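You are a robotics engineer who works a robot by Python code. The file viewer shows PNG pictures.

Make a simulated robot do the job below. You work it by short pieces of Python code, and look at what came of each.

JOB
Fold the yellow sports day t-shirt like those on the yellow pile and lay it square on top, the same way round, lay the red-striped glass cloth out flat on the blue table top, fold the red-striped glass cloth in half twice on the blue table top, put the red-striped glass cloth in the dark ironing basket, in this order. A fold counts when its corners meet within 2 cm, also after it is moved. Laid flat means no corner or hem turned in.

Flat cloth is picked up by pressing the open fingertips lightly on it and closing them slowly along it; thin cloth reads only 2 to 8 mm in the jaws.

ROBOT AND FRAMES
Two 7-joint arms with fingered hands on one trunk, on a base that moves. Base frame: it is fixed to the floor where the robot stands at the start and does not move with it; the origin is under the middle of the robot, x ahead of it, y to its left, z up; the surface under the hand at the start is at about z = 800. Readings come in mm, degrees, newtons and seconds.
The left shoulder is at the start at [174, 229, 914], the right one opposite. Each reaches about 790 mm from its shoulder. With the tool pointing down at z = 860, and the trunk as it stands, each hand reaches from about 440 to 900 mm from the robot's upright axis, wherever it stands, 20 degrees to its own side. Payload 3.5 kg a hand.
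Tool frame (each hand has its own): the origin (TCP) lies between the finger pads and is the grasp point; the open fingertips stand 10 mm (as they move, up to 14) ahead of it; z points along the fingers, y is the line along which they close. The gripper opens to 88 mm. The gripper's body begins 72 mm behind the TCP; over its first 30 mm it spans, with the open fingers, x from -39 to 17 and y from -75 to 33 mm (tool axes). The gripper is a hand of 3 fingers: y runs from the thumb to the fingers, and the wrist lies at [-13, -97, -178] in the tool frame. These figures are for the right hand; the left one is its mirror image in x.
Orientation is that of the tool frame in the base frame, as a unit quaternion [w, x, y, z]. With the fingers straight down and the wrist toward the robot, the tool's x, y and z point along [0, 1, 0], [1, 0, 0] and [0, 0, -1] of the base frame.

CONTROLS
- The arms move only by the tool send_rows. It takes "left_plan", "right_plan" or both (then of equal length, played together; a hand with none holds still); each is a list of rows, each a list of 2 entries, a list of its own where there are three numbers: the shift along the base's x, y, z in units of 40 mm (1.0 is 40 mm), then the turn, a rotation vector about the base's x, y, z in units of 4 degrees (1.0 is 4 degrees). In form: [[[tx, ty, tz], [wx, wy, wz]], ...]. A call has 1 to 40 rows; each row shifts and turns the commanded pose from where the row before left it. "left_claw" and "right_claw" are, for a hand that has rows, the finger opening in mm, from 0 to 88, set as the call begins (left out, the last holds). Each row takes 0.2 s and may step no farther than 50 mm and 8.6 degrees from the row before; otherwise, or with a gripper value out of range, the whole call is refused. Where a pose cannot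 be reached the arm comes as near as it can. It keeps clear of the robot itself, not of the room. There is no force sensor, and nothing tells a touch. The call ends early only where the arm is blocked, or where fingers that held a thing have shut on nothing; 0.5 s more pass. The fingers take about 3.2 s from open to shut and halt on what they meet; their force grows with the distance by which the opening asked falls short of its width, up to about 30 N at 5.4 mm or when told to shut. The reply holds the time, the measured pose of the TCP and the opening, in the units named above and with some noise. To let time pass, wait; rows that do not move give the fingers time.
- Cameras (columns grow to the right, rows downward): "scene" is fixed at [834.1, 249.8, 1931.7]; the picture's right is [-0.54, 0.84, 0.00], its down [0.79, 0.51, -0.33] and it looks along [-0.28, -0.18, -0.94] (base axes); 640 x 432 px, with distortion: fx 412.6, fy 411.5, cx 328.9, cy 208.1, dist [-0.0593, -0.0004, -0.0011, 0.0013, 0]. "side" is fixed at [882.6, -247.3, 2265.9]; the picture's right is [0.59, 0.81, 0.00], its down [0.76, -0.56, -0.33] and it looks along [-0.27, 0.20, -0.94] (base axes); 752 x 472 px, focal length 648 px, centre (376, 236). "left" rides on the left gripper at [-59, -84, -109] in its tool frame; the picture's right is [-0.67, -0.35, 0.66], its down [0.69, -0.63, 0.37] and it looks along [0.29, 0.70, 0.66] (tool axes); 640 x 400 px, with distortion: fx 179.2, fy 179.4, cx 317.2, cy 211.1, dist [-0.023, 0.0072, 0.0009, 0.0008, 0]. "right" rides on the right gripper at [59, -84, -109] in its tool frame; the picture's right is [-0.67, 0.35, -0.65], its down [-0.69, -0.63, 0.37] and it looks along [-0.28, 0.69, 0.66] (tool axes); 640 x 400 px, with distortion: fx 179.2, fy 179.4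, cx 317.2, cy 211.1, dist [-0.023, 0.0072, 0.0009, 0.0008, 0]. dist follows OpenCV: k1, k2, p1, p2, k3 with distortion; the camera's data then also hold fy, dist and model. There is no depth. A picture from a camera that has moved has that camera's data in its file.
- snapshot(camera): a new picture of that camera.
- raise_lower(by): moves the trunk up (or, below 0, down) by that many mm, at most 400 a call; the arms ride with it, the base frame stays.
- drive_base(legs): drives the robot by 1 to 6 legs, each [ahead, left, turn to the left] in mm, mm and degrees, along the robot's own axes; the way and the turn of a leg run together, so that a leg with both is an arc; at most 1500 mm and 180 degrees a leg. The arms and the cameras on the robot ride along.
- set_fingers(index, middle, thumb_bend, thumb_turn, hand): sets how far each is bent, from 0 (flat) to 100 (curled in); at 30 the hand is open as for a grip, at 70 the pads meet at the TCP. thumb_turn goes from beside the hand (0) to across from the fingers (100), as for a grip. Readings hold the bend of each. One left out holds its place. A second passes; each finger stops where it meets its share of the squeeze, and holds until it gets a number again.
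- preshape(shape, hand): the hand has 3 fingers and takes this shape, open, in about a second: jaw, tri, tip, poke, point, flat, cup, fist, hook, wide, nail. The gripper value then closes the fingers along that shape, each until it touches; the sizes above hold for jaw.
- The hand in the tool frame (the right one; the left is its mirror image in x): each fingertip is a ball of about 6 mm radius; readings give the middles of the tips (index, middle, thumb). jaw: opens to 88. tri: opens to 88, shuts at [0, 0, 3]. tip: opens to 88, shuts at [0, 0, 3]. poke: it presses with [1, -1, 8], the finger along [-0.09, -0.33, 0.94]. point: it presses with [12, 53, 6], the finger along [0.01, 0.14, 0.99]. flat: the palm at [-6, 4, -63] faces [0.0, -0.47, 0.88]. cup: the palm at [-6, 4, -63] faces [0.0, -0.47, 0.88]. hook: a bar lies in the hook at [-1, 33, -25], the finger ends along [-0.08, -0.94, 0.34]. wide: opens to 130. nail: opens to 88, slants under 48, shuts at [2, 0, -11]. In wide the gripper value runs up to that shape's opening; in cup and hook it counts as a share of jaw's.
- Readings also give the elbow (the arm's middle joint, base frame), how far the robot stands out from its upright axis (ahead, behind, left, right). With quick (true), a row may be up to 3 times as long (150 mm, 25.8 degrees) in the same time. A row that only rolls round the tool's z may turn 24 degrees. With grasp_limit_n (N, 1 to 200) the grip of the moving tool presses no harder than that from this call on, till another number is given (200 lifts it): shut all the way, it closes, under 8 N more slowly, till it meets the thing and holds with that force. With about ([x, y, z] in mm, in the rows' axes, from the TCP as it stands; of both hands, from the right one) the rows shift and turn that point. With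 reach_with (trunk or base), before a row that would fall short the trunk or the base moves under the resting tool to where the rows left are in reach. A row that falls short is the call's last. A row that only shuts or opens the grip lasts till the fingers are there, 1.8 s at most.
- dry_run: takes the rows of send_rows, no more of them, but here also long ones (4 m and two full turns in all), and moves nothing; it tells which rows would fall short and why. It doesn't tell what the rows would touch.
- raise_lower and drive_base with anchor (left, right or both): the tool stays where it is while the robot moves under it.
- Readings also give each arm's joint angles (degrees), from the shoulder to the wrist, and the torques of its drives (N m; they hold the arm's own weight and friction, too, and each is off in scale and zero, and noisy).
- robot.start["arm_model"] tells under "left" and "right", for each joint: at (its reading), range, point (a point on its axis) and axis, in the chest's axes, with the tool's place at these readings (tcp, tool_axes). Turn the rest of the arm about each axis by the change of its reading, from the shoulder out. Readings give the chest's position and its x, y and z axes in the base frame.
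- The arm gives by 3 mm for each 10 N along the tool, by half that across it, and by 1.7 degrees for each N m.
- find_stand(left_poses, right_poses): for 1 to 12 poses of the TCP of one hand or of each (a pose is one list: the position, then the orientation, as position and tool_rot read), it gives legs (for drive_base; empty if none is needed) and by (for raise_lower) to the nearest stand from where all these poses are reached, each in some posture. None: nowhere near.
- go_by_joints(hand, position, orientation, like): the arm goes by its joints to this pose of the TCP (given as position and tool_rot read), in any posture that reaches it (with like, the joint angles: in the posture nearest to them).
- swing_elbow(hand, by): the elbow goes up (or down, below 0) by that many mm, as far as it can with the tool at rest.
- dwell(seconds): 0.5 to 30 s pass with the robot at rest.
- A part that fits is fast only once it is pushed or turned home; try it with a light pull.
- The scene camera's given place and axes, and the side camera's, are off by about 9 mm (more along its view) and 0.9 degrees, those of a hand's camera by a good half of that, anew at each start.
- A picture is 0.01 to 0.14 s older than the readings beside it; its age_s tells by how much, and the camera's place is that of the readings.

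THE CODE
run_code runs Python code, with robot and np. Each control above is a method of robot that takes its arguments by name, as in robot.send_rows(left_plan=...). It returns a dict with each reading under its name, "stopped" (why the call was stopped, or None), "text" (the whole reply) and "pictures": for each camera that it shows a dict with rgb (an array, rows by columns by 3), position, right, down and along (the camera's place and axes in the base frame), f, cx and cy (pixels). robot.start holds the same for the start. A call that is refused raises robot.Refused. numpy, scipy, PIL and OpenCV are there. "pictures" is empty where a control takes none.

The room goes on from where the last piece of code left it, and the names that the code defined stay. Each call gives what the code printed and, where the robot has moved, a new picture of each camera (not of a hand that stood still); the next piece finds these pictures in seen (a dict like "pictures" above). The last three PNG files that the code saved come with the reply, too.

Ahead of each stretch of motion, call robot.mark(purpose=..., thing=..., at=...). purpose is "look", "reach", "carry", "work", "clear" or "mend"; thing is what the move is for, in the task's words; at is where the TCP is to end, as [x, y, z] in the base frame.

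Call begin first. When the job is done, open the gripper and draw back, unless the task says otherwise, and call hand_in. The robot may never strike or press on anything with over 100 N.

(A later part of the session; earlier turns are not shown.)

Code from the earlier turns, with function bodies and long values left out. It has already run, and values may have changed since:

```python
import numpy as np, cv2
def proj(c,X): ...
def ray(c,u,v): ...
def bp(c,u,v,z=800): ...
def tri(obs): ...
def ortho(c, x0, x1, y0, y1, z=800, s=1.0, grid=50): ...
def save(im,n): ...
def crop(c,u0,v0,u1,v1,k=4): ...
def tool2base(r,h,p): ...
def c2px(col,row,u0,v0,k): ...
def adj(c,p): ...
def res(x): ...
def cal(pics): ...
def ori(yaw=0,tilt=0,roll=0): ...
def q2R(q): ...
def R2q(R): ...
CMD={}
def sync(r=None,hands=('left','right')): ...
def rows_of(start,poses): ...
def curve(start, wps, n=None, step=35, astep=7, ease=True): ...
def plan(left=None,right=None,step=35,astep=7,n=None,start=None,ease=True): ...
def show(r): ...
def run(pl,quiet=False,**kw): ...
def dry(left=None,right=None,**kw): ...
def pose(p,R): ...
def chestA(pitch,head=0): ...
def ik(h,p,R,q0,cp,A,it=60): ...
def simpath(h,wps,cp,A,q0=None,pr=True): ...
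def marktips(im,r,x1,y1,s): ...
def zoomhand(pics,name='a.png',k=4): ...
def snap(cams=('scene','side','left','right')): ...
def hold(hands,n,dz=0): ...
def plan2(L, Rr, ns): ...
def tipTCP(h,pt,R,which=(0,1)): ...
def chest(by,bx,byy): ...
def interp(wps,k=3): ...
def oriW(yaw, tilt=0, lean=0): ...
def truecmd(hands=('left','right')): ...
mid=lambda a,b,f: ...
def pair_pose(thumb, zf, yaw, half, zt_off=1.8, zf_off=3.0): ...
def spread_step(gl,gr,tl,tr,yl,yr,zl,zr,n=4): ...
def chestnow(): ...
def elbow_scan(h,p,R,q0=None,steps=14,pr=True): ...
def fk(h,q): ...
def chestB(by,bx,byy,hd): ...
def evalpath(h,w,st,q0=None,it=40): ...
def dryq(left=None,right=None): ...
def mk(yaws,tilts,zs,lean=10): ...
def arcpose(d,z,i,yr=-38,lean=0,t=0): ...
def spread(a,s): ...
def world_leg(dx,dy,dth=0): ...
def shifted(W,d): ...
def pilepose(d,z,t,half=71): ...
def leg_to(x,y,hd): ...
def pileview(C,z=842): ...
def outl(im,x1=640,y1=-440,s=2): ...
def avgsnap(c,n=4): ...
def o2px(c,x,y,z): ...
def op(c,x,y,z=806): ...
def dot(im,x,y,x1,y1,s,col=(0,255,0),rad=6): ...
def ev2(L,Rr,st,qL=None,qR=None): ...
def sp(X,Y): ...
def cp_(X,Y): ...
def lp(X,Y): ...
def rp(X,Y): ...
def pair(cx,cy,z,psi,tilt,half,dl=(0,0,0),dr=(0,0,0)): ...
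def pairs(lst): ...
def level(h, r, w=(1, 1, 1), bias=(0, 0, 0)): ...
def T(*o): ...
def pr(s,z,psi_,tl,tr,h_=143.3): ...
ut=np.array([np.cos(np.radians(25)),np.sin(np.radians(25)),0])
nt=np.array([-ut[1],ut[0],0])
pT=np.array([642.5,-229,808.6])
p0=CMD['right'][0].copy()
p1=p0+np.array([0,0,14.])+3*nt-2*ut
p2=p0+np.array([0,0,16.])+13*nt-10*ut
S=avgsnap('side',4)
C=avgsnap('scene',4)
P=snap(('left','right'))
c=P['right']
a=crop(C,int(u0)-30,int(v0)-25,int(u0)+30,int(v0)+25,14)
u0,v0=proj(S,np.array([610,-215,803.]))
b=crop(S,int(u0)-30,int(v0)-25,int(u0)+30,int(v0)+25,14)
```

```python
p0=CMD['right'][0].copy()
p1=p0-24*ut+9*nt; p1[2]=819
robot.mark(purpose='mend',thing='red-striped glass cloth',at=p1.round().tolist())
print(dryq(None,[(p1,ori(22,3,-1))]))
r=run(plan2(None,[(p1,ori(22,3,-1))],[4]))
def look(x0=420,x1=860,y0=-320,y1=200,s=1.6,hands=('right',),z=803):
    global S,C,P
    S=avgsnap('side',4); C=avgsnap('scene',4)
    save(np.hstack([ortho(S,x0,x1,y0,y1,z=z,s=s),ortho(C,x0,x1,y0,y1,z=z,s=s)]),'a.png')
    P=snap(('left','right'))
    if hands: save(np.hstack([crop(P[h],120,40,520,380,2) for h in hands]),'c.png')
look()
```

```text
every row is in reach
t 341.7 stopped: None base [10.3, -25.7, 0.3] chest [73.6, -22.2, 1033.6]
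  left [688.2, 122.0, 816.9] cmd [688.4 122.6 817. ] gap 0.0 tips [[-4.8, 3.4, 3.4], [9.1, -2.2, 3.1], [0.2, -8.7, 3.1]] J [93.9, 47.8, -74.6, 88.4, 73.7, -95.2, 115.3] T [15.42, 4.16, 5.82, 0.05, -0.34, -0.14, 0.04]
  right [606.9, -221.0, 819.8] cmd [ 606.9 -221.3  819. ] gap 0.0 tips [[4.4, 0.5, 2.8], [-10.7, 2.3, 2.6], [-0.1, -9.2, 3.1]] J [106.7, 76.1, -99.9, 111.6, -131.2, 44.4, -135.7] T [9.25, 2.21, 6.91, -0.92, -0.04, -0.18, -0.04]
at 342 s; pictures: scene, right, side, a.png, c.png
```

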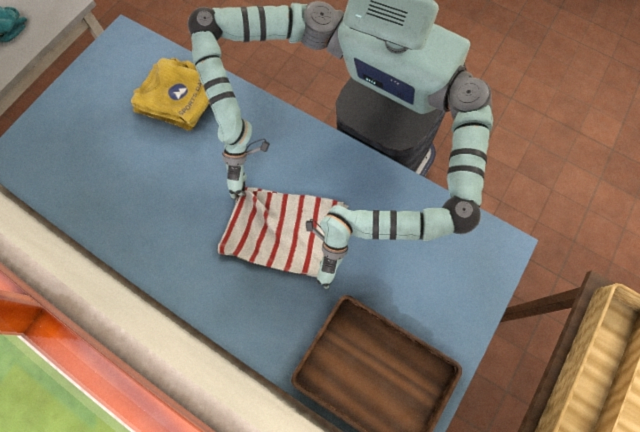

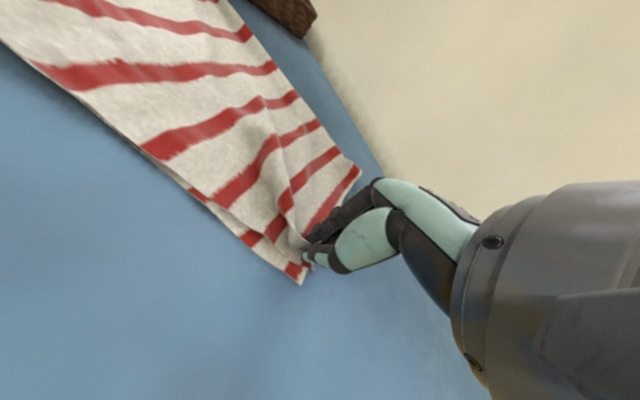

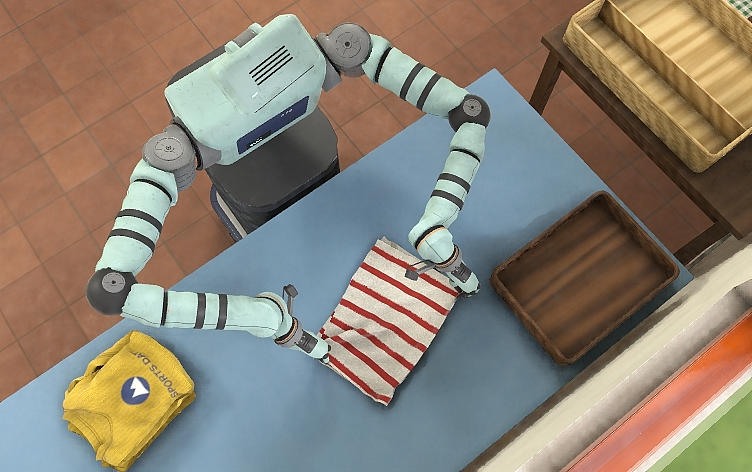

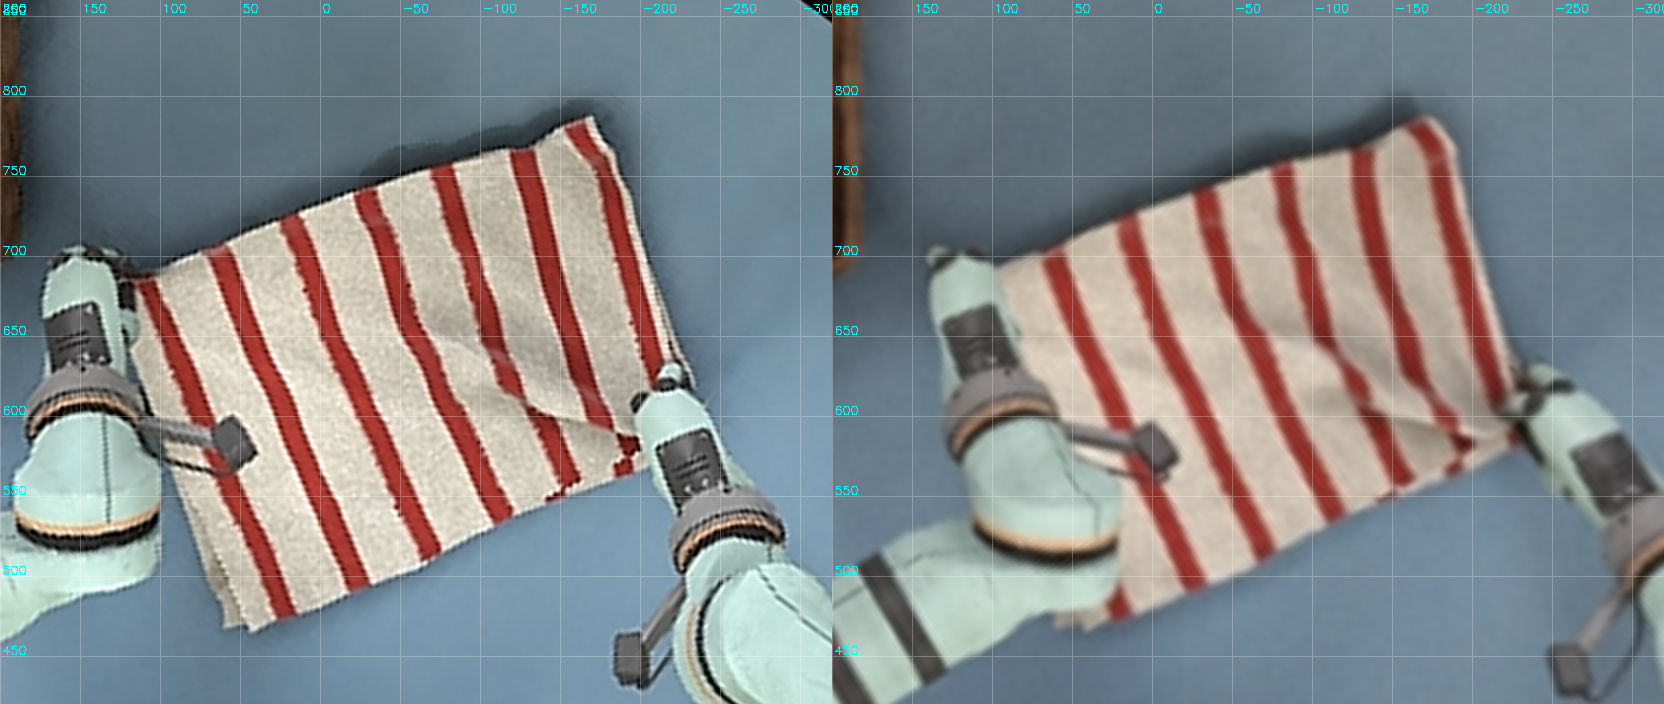

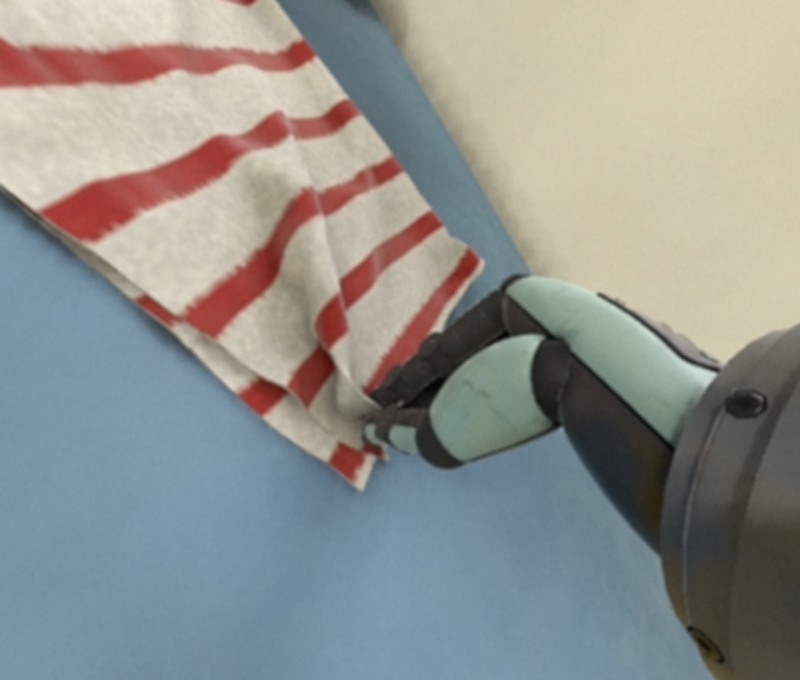

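```python
c=P['right']
for nm,(uu,vv) in dict(BR=(362,490),Bs2=(250,405),Bs3=(148,308)).items():
    print(nm,[bp(c,120+uu/2,40+vv/2,z).round(0).tolist() for z in (801,808,815)])
pl0=CMD['left'][0].copy()
W=[(pl0+[0,0,25],ori(20,5)),(np.array([600,80,870.]),ori(-20,3)),(np.array([490,12,835.]),ori(-66,0)),(np.array([490,12,808.5]),ori(-66,0)),(np.array([480,30,808.5]),ori(-66,14)),(np.array([455,30,808.5]),ori(-66,0)),(np.array([520,40,910.]),ori(-66,0))]
print(dryq(W,None))
save(np.hstack([ortho(S,440,560,-40,100,z=802,s=6,grid=10),ortho(C,440,560,-40,100,z=802,s=6,grid=10)]),'a.png')
```

```text
BR [[590.0, -244.0, 801.0], [585.0, -241.0, 808.0], [580.0, -238.0, 815.0]]
Bs2 [[566.0, -190.0, 801.0], [562.0, -190.0, 808.0], [559.0, -191.0, 815.0]]
Bs3 [[551.0, -145.0, 801.0], [548.0, -148.0, 808.0], [545.0, -150.0, 815.0]]
every row is in reach
at 342 s; pictures: scene, side, a.png
```

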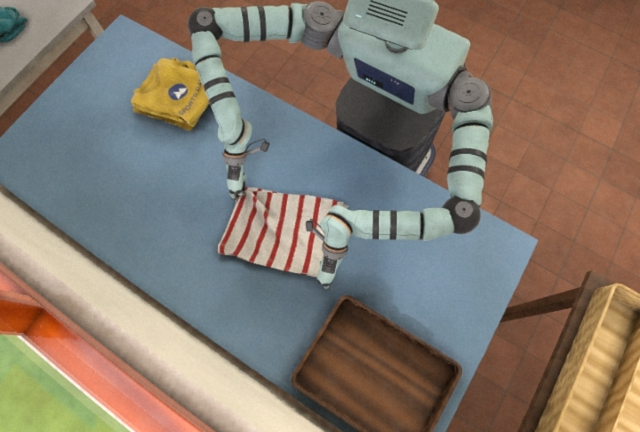

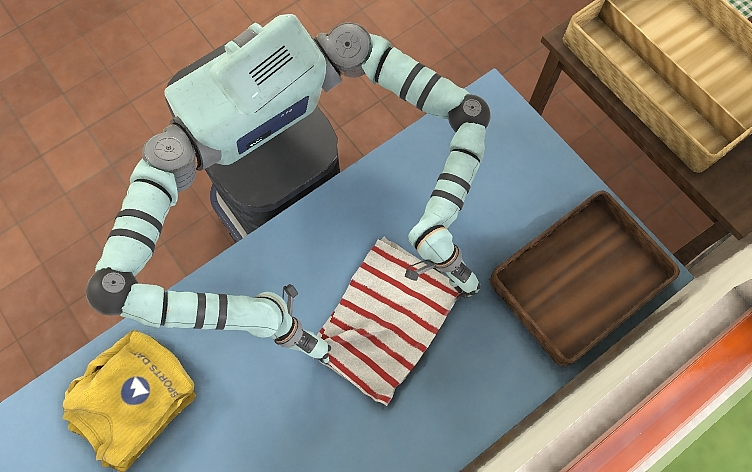

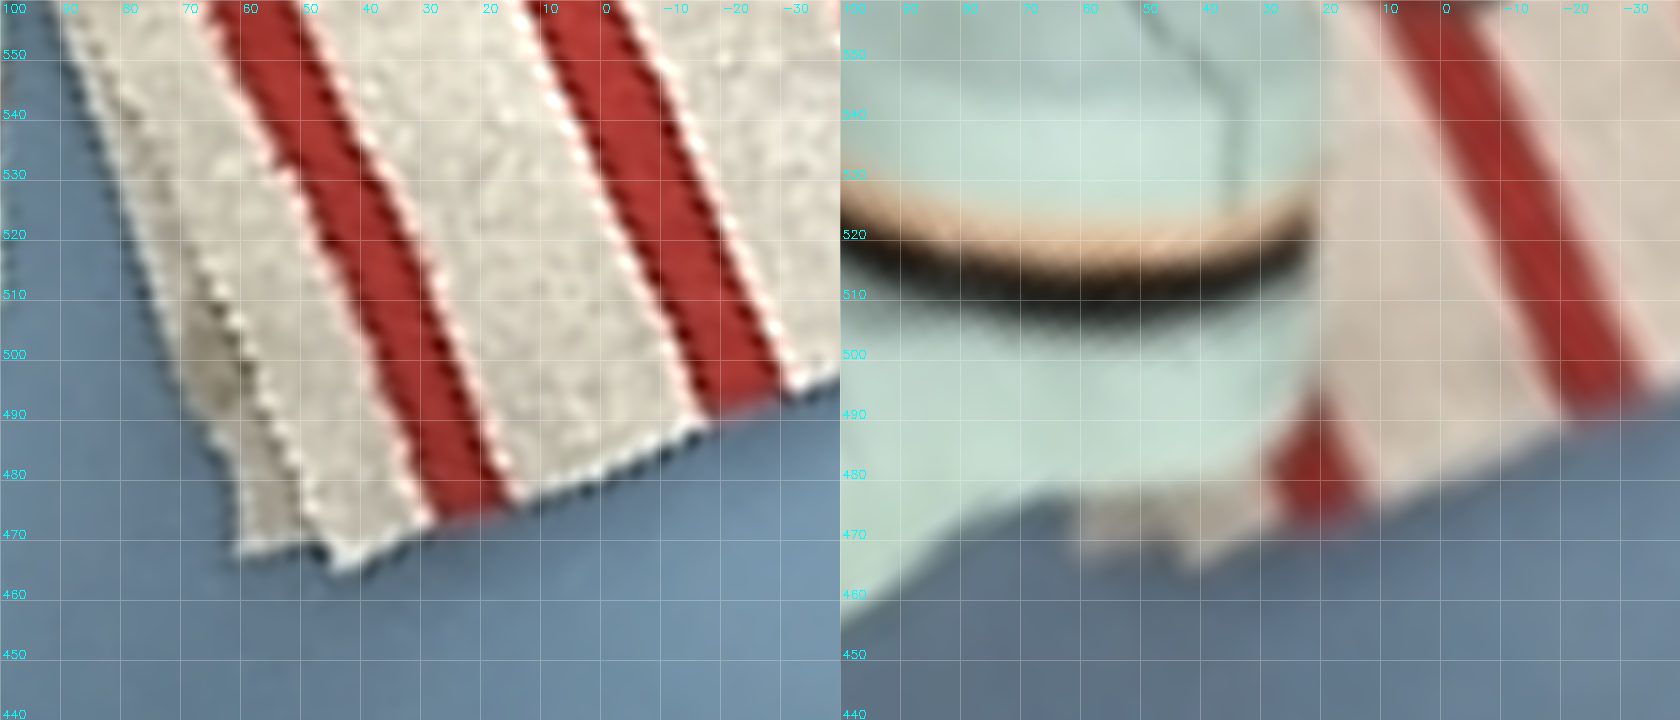

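```python
W=[(np.array([628,-205,865.]),ori(22,4,-1)),(np.array([665,-186,885.]),ori(22,6,-1)),(np.array([644,-207,850.]),ori(22,4,-1)),(np.array([648,-209,824.]),ori(22,0,-1))]
print(dryq(None,W))
robot.mark(purpose='mend',thing='red-striped glass cloth',at=[648,-209,824])
r=run(plan2(None,W,[3,3,3,2]))
look()
```

```text
every row is in reach
t 344.5 stopped: None base [10.3, -25.7, 0.3] chest [74.5, -22.1, 1032.6]
  left [688.4, 122.1, 816.7] cmd [688.4 122.6 817. ] gap 0.0 tips [[-4.8, 3.4, 3.4], [9.1, -2.2, 3.1], [0.2, -8.7, 3.1]] J [94.1, 47.9, -74.5, 88.7, 73.9, -95.4, 115.4] T [15.58, 4.94, 5.79, 0.36, -0.34, -0.16, 0.05]
  right [648.6, -208.9, 823.6] cmd [ 648. -209.  824.] gap 0.0 tips [[4.4, 0.5, 2.8], [-9.0, 1.9, 3.9], [1.3, -9.8, 3.1]] J [109.7, 68.3, -101.1, 99.0, -118.5, 44.9, -146.4] T [11.14, 2.25, 7.12, -1.28, -0.06, -0.17, -0.02]
at 344 s; pictures: scene, right, side, a.png, c.png
```

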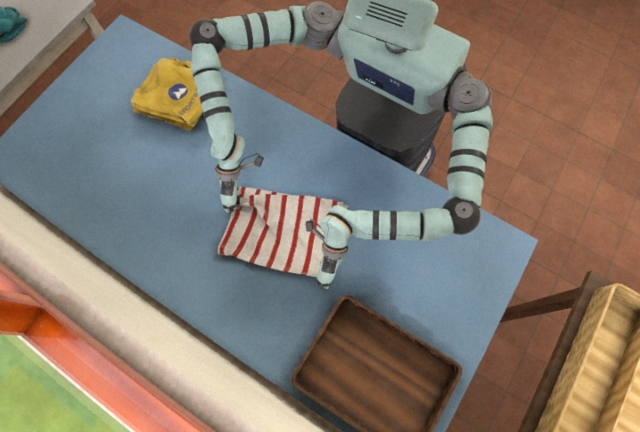

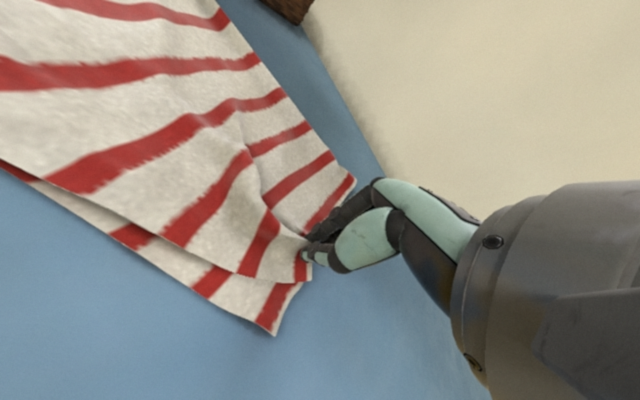

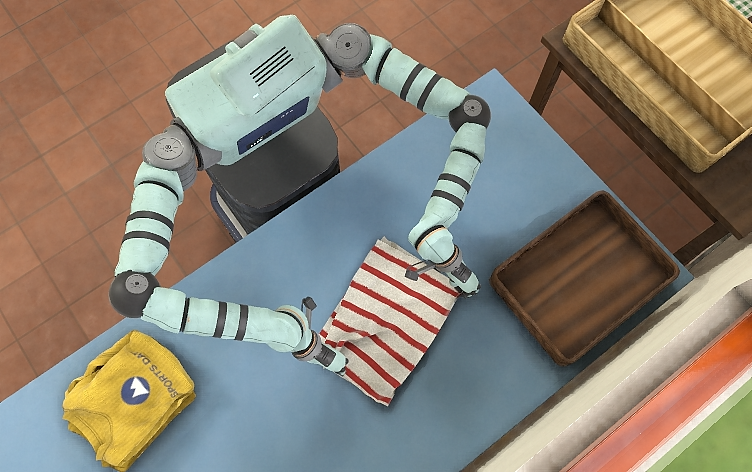

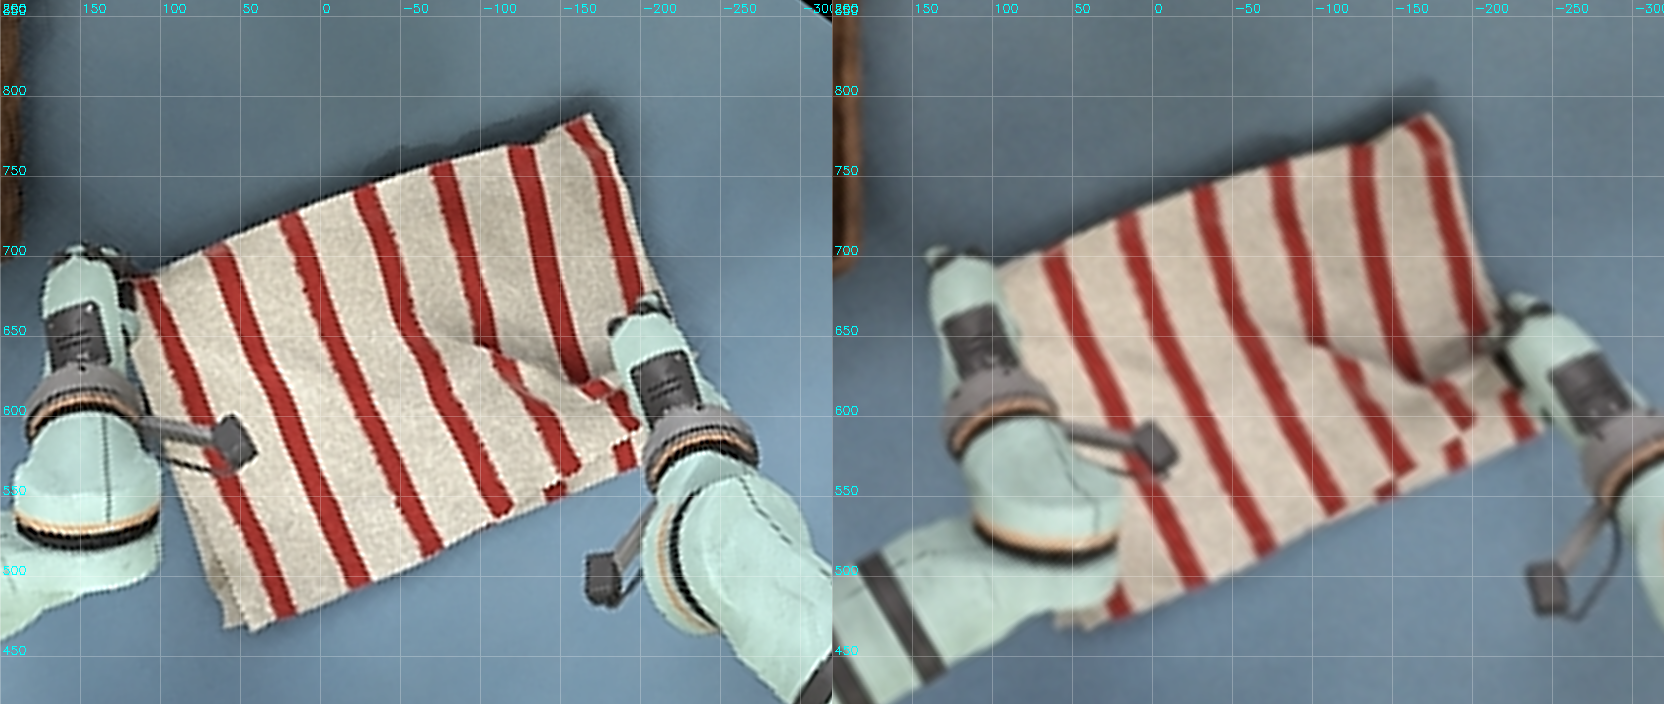

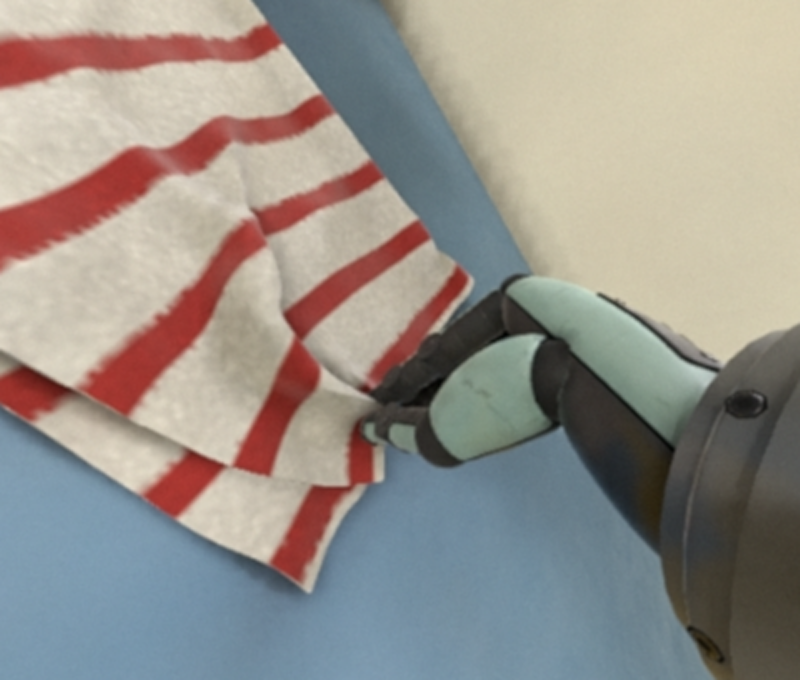

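```python
def thumb_pose(xy,yaw,tilt=14,zb=800.3,gap=36):
    R=ori(yaw,tilt); t=R.apply([0,-(gap/2+6),2.5])
    return (np.array([xy[0]-t[0],xy[1]-t[1],zb+6-t[2]]),R)
for yaw in (10,0,-15,-30):
    a=thumb_pose((491,32),yaw); b=thumb_pose((475,80),yaw)
    W=[(CMD['left'][0]+[0,0,25],ori(20,5)),(a[0]+[0,0,20],a[1]),a,b,(np.array([495,82,825.]),ori(11,0)),(np.array([495,82,808.5]),ori(11,0)),(np.array([640,100,990.]),ori(20,10)),(np.array([505,60,815.]),ori(20,0))]
    WR=[(np.array([600,-182,809.]),ori(22,0,-3))]*6+[(np.array([745,-175,990.]),ori(20,10)),(np.array([648,-209,815.]),ori(22,0))]
    print(yaw,a[0].round(1),dryq(W,WR))
```

```text
10 [513.3  35.9 814.5] every row is in reach
0 [513.7  32.  814.5] every row is in reach
-15 [512.9  26.1 814.5] every row is in reach
-30 [510.6  20.7 814.5] every row is in reach
at 344 s; pictures: scene, side
```

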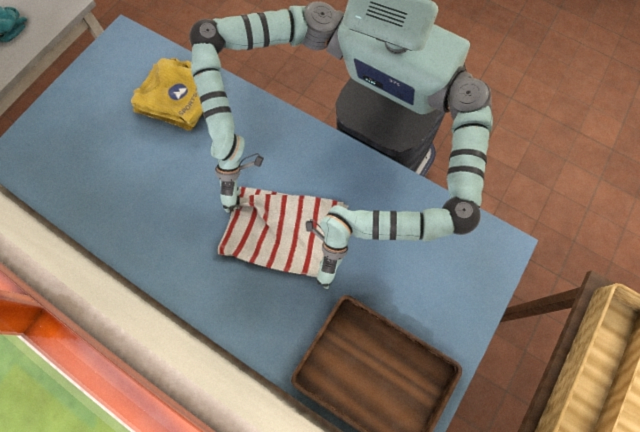

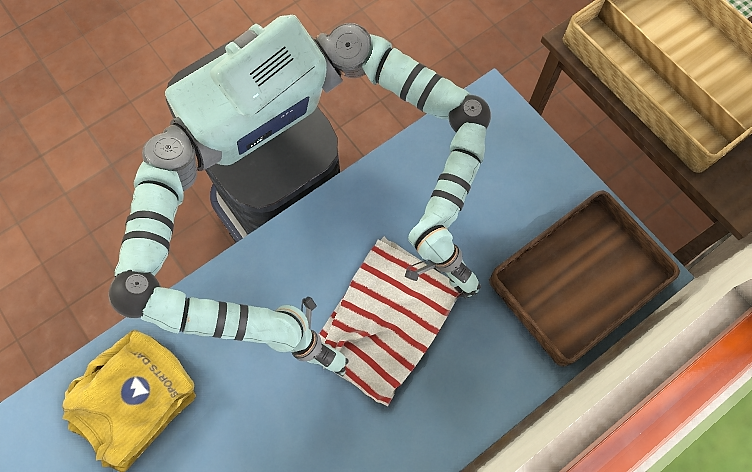

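```python
robot.mark(purpose='mend',thing='red-striped glass cloth',at=[600,-182,810])
pl0,Rl0=CMD['left']
WL=[(pl0,Rl0),(pl0+[0,0,1],Rl0),(pl0+[0,0,5],Rl0)]
WR=[(np.array([618,-220,817.]),ori(22,0,-1)),(np.array([611,-206,813.5]),ori(22,0,-2)),(np.array([600,-182,813.5]),ori(22,0,-3))]
r=run(plan2(WL,WR,[3,2,3]),left_claw=36,quiet=True)
a=thumb_pose((491,32),5)
robot.mark(purpose='mend',thing='red-striped glass cloth',at=(a[0]+[0,0,12]).round().tolist())
WL=[(pl0+[-8,0,38],ori(19,6)),(np.array([590,75,860.]),ori(12,10)),(a[0]+[0,0,12],a[1])]
pr=(np.array([600,-182,809.5]),ori(22,0,-3))
r=run(plan2(WL,[pr]*3,[2,3,4]))
look(hands=('left','right'))
```

```text
t 348.7 stopped: None base [10.3, -25.7, 0.3] chest [72.9, -22.0, 1032.7]
  left [512.8, 34.0, 826.7] cmd [513.6  34.  826.5] gap 35.9 tips [[-5.0, 23.5, 4.0], [8.8, 24.2, 3.2], [-0.1, -25.3, 3.2]] J [98.1, 45.6, -83.9, 129.3, 76.5, -123.2, 153.0] T [12.82, 2.86, 5.24, 0.37, -0.33, -0.44, 0.09]
  right [600.2, -181.3, 812.8] cmd [ 600.  -182.   809.5] gap 0.0 tips [[4.4, 0.5, 2.8], [-9.0, 1.9, 3.9], [1.3, -9.8, 3.1]] J [110.7, 68.4, -102.6, 111.4, -134.5, 51.2, -130.8] T [6.48, 0.93, 2.9, 0.65, 0.31, 0.23, -0.06]
at 349 s; pictures: scene, right, left, side, a.png, c.png
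```

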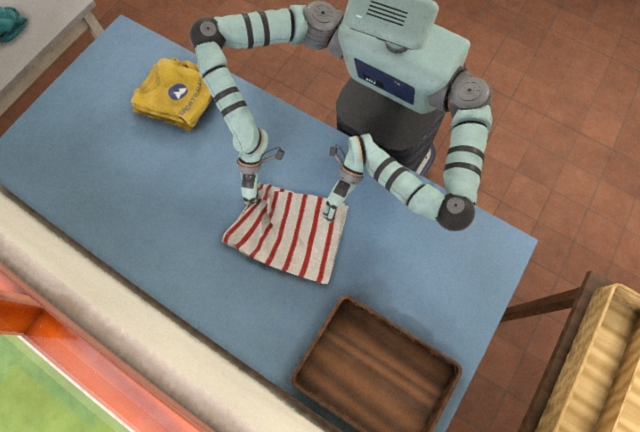

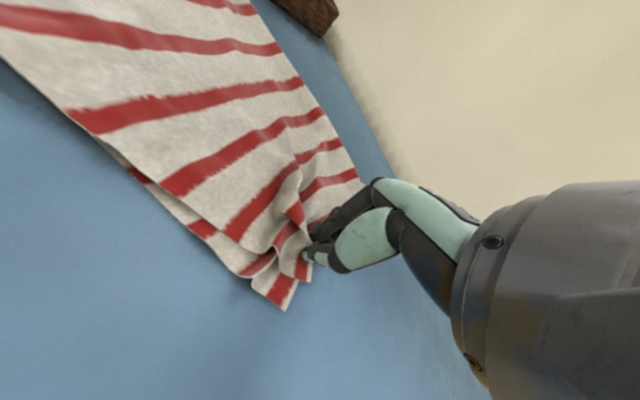

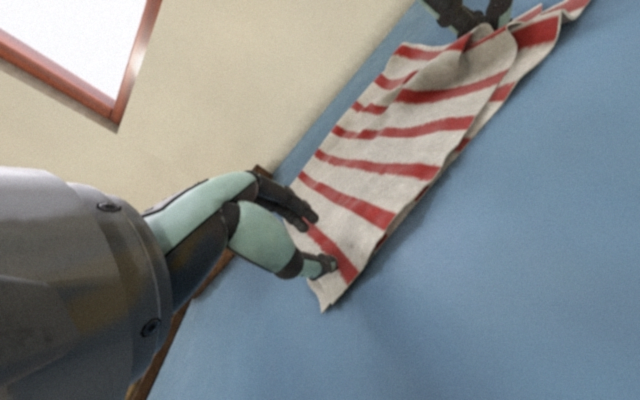

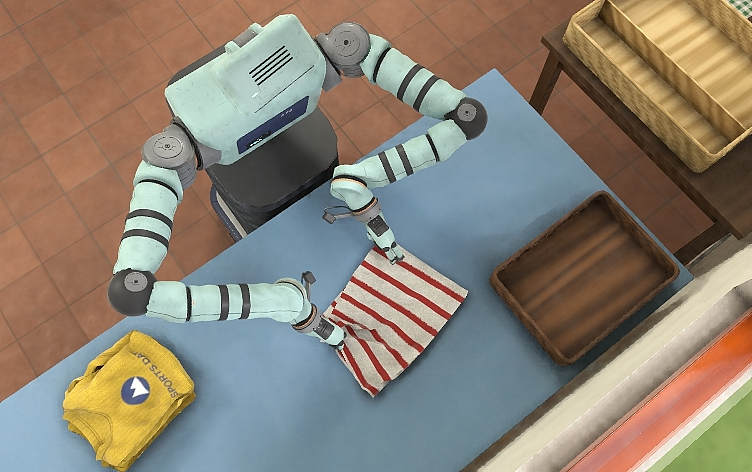

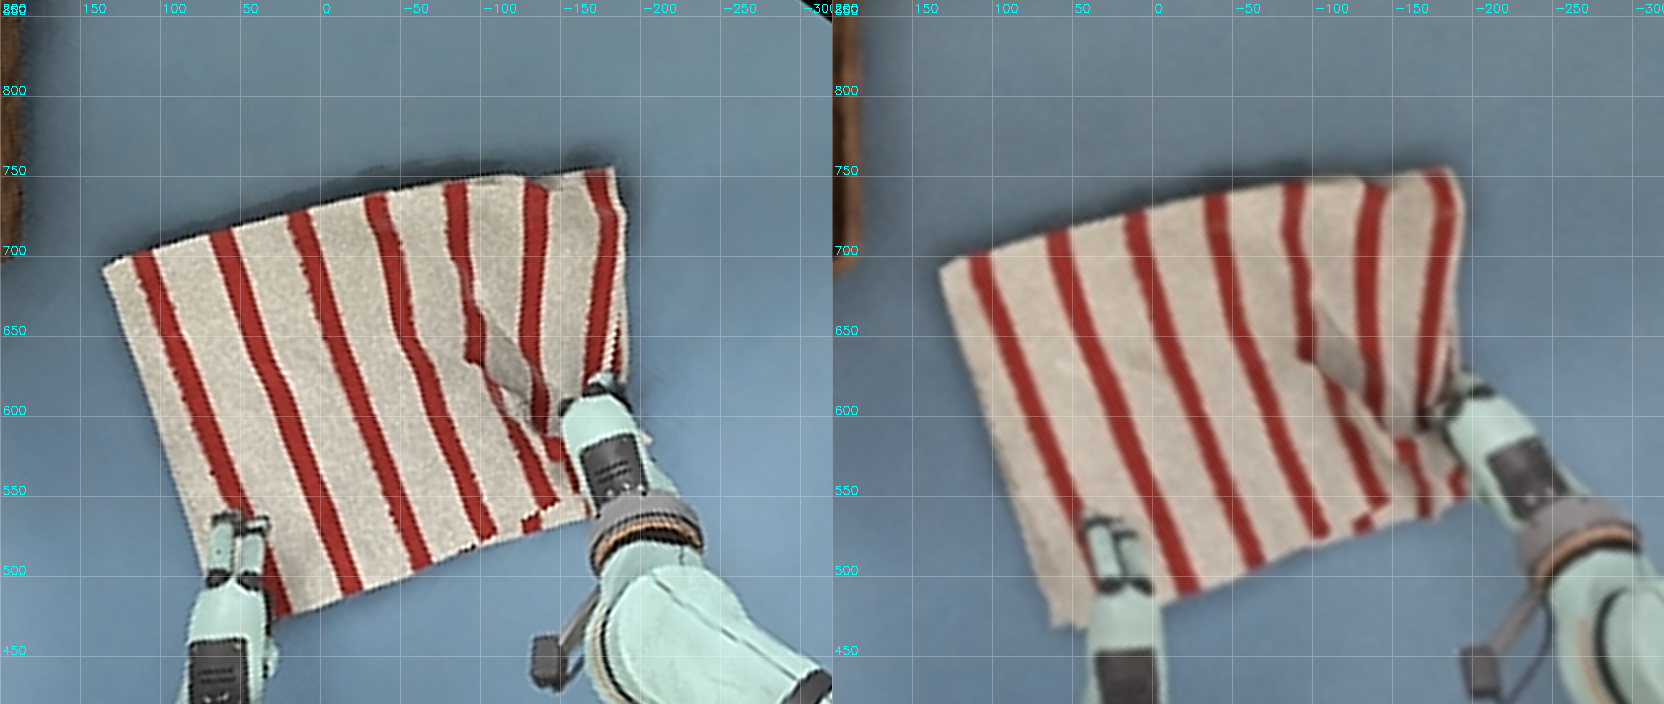

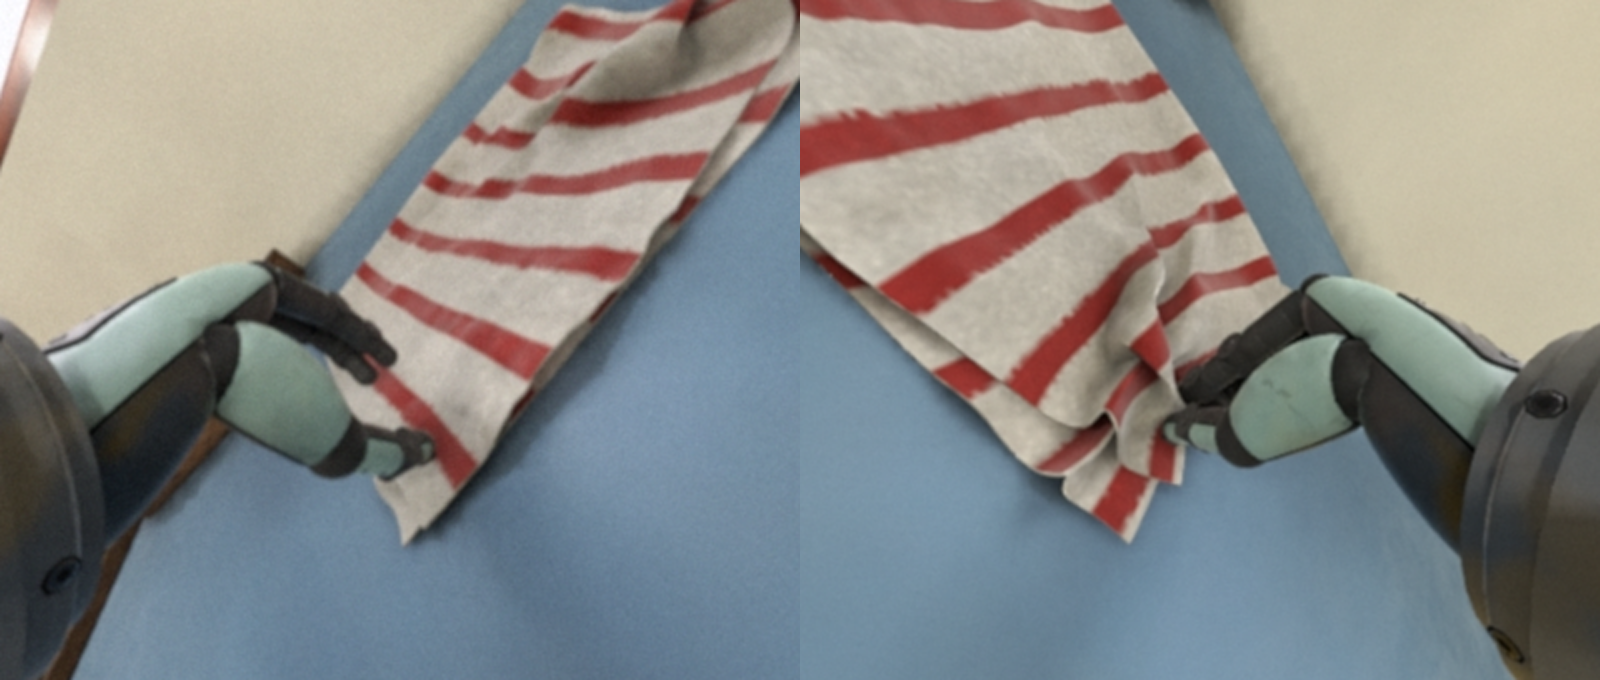

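```python
PL=avgsnap('left',5); PR=avgsnap('right',5)
save(crop(PL,290,150,470,330,6),'a.png')
save(crop(PR,170,140,370,330,6),'b.png')
save(np.hstack([ortho(S,430,660,-260,100,z=804,s=2.4,grid=20),ortho(C,430,660,-260,100,z=804,s=2.4,grid=20)]),'c.png')
print('BR',[bp(PR,120+(1130-800)/2,40+543/2,z).round(0).tolist() for z in (801,808)])
print('BL',[bp(PL,120+405/2,40+545/2,z).round(0).tolist() for z in (801,808)])
print('TL',[bp(PL,120+420/2,40+530/2,z).round(0).tolist() for z in (802,808,814)])
```

```text
BR [[557.0, -208.0, 801.0], [553.0, -205.0, 808.0]]
BL [[473.0, 62.0, 801.0], [469.0, 56.0, 808.0]]
TL [[474.0, 53.0, 802.0], [470.0, 48.0, 808.0], [467.0, 43.0, 814.0]]
at 349 s; pictures: a.png, b.png, c.png
```

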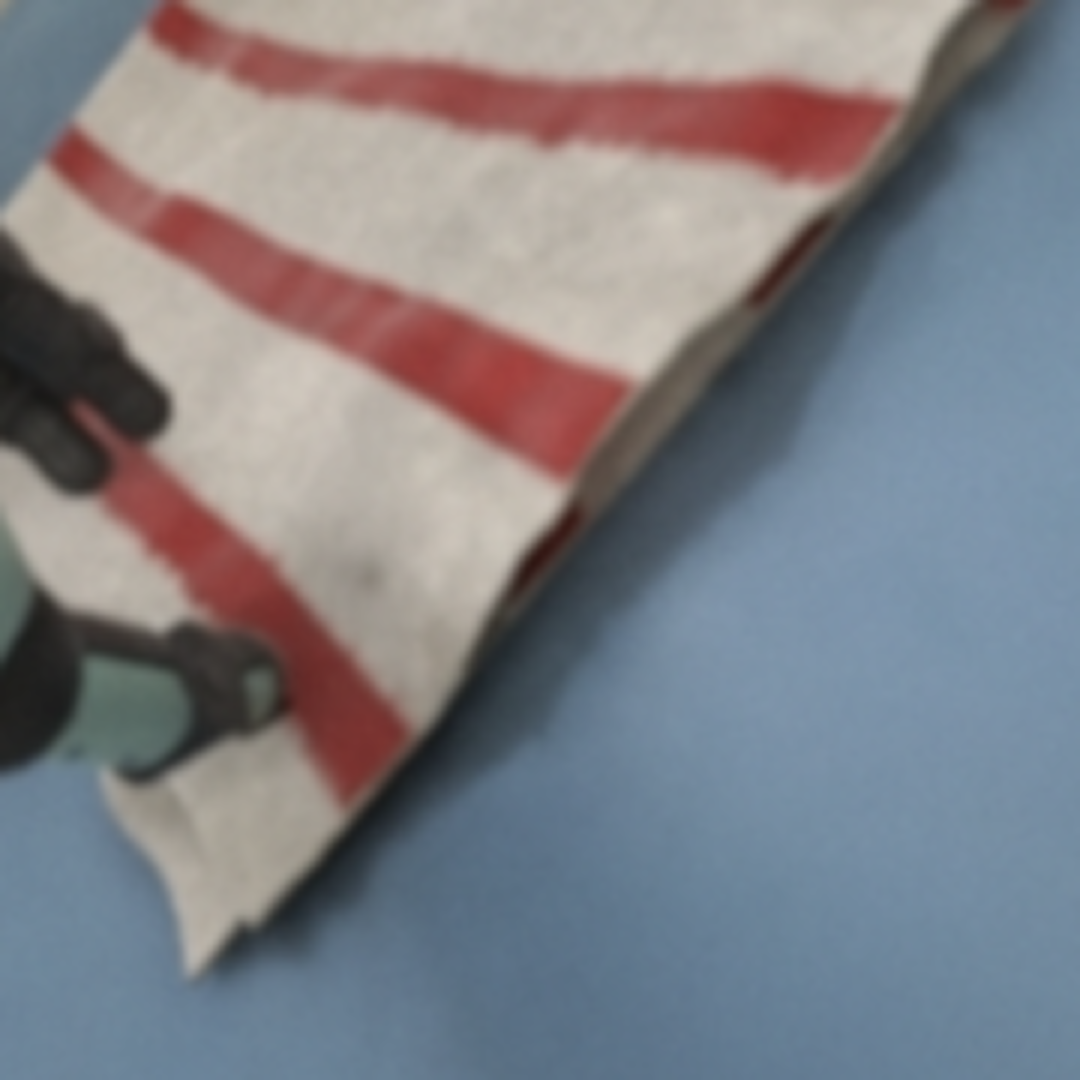

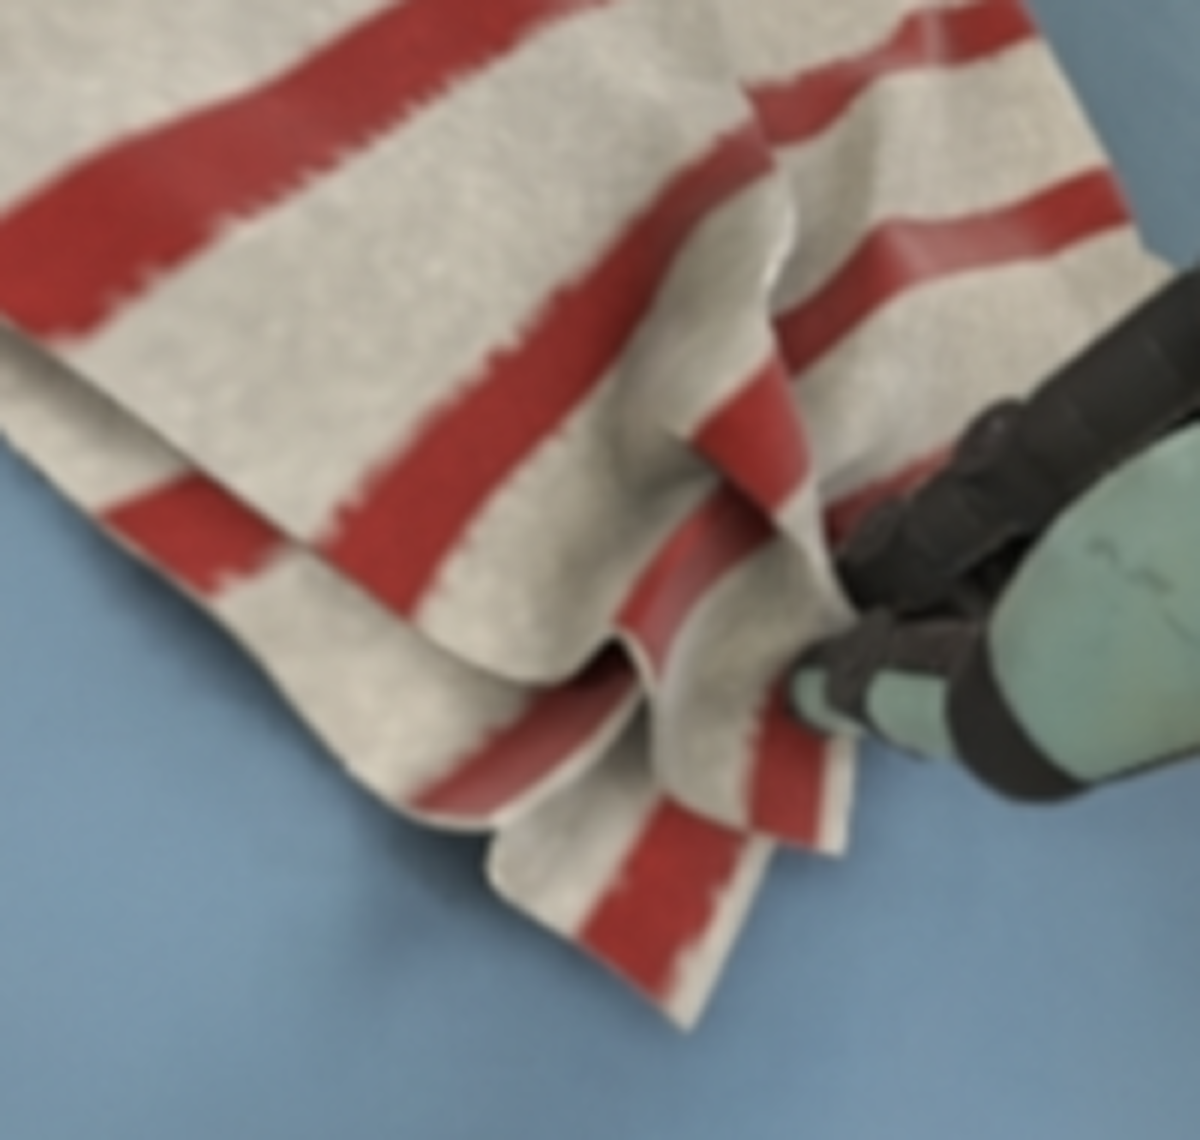

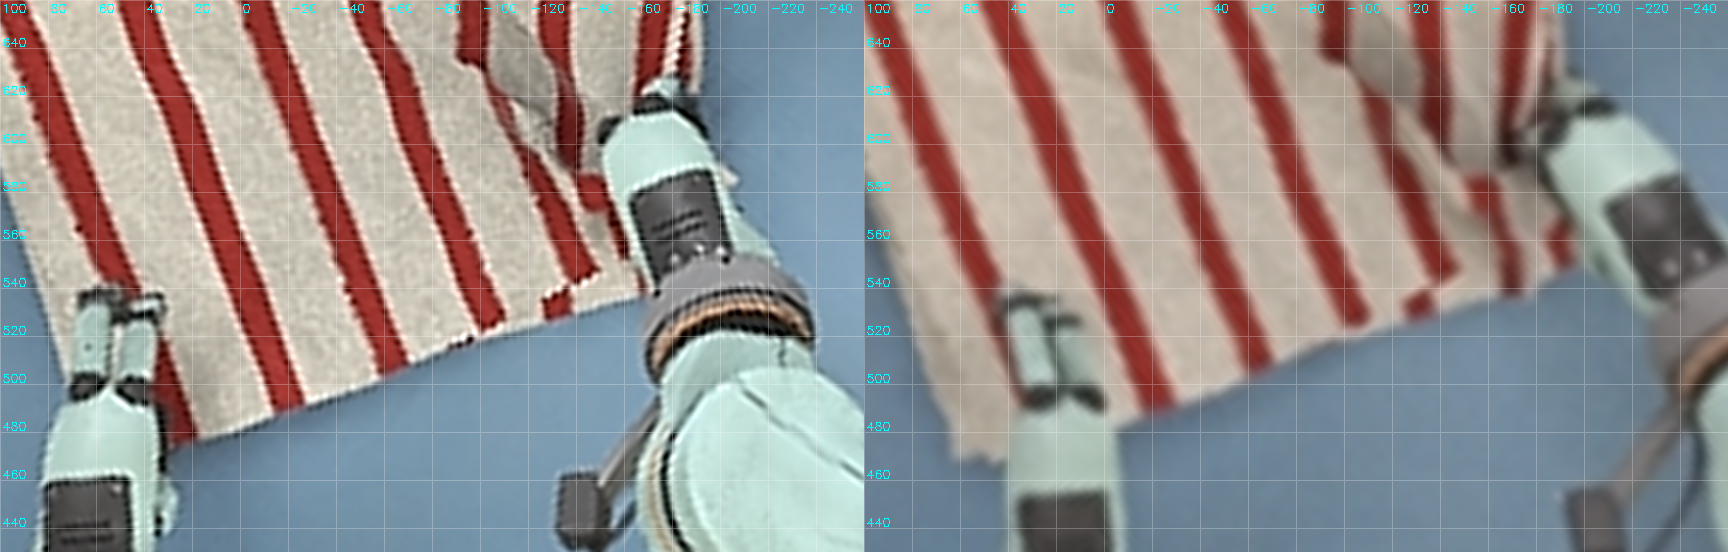

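```python
def along(c0,psi,lst,half=148):
    uu=np.array([np.cos(np.radians(psi)),np.sin(np.radians(psi))])
    return pairs([(c0[0]+s*uu[0],c0[1]+s*uu[1],z,psi,t,half) for s,z,t in lst])
L0=[(np.array([515,58,825.]),ori(18,0)),(np.array([515,58,808.5]),ori(18,0)),(np.array([515,58,808.5]),ori(18,0))]
R0w=[(np.array([746,-195,830.]),ori(18,5)),(np.array([600,-200,830.]),ori(18,0)),(np.array([595,-185,808.5]),ori(18,0))]
for psi,c0 in ((20,(530,-120)),(20,(560,-110)),(12,(560,-90))):
  for tt in (30,45,60):
    L,Rr=along(c0,psi,[(20,950,15),(10,1100,tt*0.7),(-5,1250,tt),(90,1150,tt*0.9),(190,1050,35),(270,970,30),(180,940,20),(100,885,10),(62,818,0)])
    print(psi,c0,tt,dryq(L0+L,R0w+Rr)[:420])
```

```text
20 (530, -120) 30 every row is in reach
20 (530, -120) 45 left hand would fall short: row 6, 7 (row 6: the arm would meet the robot's body; short by 111.0 mm and 10.0 degrees; another posture of the arm reach
20 (530, -120) 60 left hand would fall short: row 6 (row 6: the arm would meet the robot's body; short by 92.0 mm and 11.0 degrees; another posture of the arm reaches t
20 (560, -110) 30 right hand would fall short: row 9 (row 9: joint 7 at its end (1 is at the shoulder); short by 12.0 mm and 1.0 degrees; another posture of the arm rea
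20 (560, -110) 45 right hand would fall short: row 9 (row 9: joint 7 at its end (1 is at the shoulder); short by 12.0 mm and 1.0 degrees; another posture of the arm rea
20 (560, -110) 60 left hand would fall short: row 6 (row 6: the arm would meet the robot's body; short by 27.0 mm and 3.0 degrees; another posture of the arm reaches th | right hand would fall short: row 9 (row 9: joint 7 at its end (1 is at the shoulder); short by 12.0 mm and 1.0 degrees; another posture of the arm rea
12 (560, -90) 30 every row is in reach
12 (560, -90) 45 every row is in reach
12 (560, -90) 60 right hand would fall short: row 7 (row 7: joint 5 at its end (1 is at the shoulder); short by 20.0 mm and 1.0 degrees; another posture of the arm rea
at 349 s; pictures: scene, side
```

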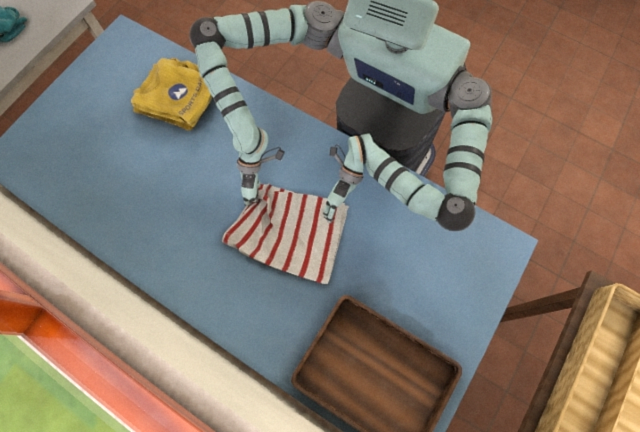

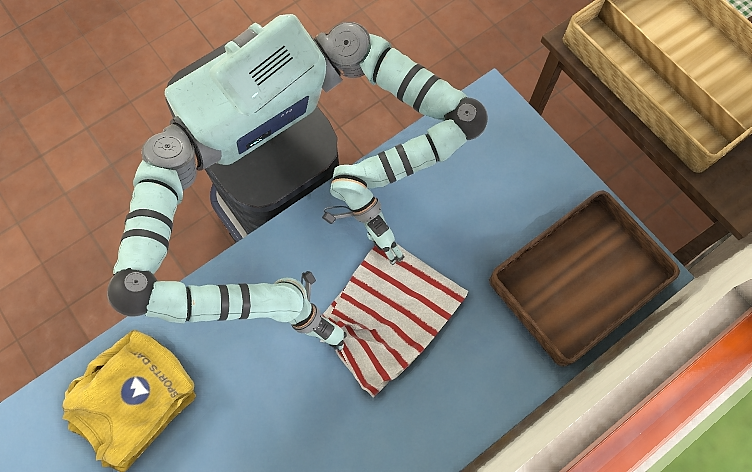

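```python
WR=[(np.array([612,-192,838.]),ori(21,2,-2)),(np.array([680,-212,852.]),ori(18,6,-1)),(np.array([752,-198,840.]),ori(14,10,0))]
WL=[(np.array([514,38,833.]),ori(8,11)),(np.array([514,50,836.]),ori(14,5)),(np.array([514,59,832.]),ori(18,0))]
print(dryq(WL,WR))
robot.mark(purpose='mend',thing='red-striped glass cloth',at=[752,-198,840])
r=run(plan2(WL,WR,[2,3,4]))
look(hands=('left','right'))
```

```text
every row is in reach
t 351.0 stopped: None base [10.3, -25.7, 0.3] chest [74.5, -21.8, 1032.5]
  left [514.0, 58.5, 832.5] cmd [514.  59. 832.] gap 35.9 tips [[-5.0, 23.5, 4.0], [8.8, 24.2, 3.2], [-0.1, -25.3, 3.2]] J [101.2, 49.4, -79.9, 123.6, 95.7, -120.0, 154.7] T [13.1, 3.71, 5.33, 0.23, -0.33, -0.35, 0.06]
  right [752.3, -197.3, 840.4] cmd [ 752. -198.  840.] gap 0.0 tips [[4.4, 0.5, 2.8], [-9.0, 1.9, 3.9], [0.2, -10.6, 3.2]] J [106.7, 56.6, -97.1, 76.7, -120.1, 38.9, -141.8] T [12.4, 3.66, 7.25, -1.22, -0.16, -0.35, 0.05]
at 351 s; pictures: scene, right, left, side, a.png, c.png
```

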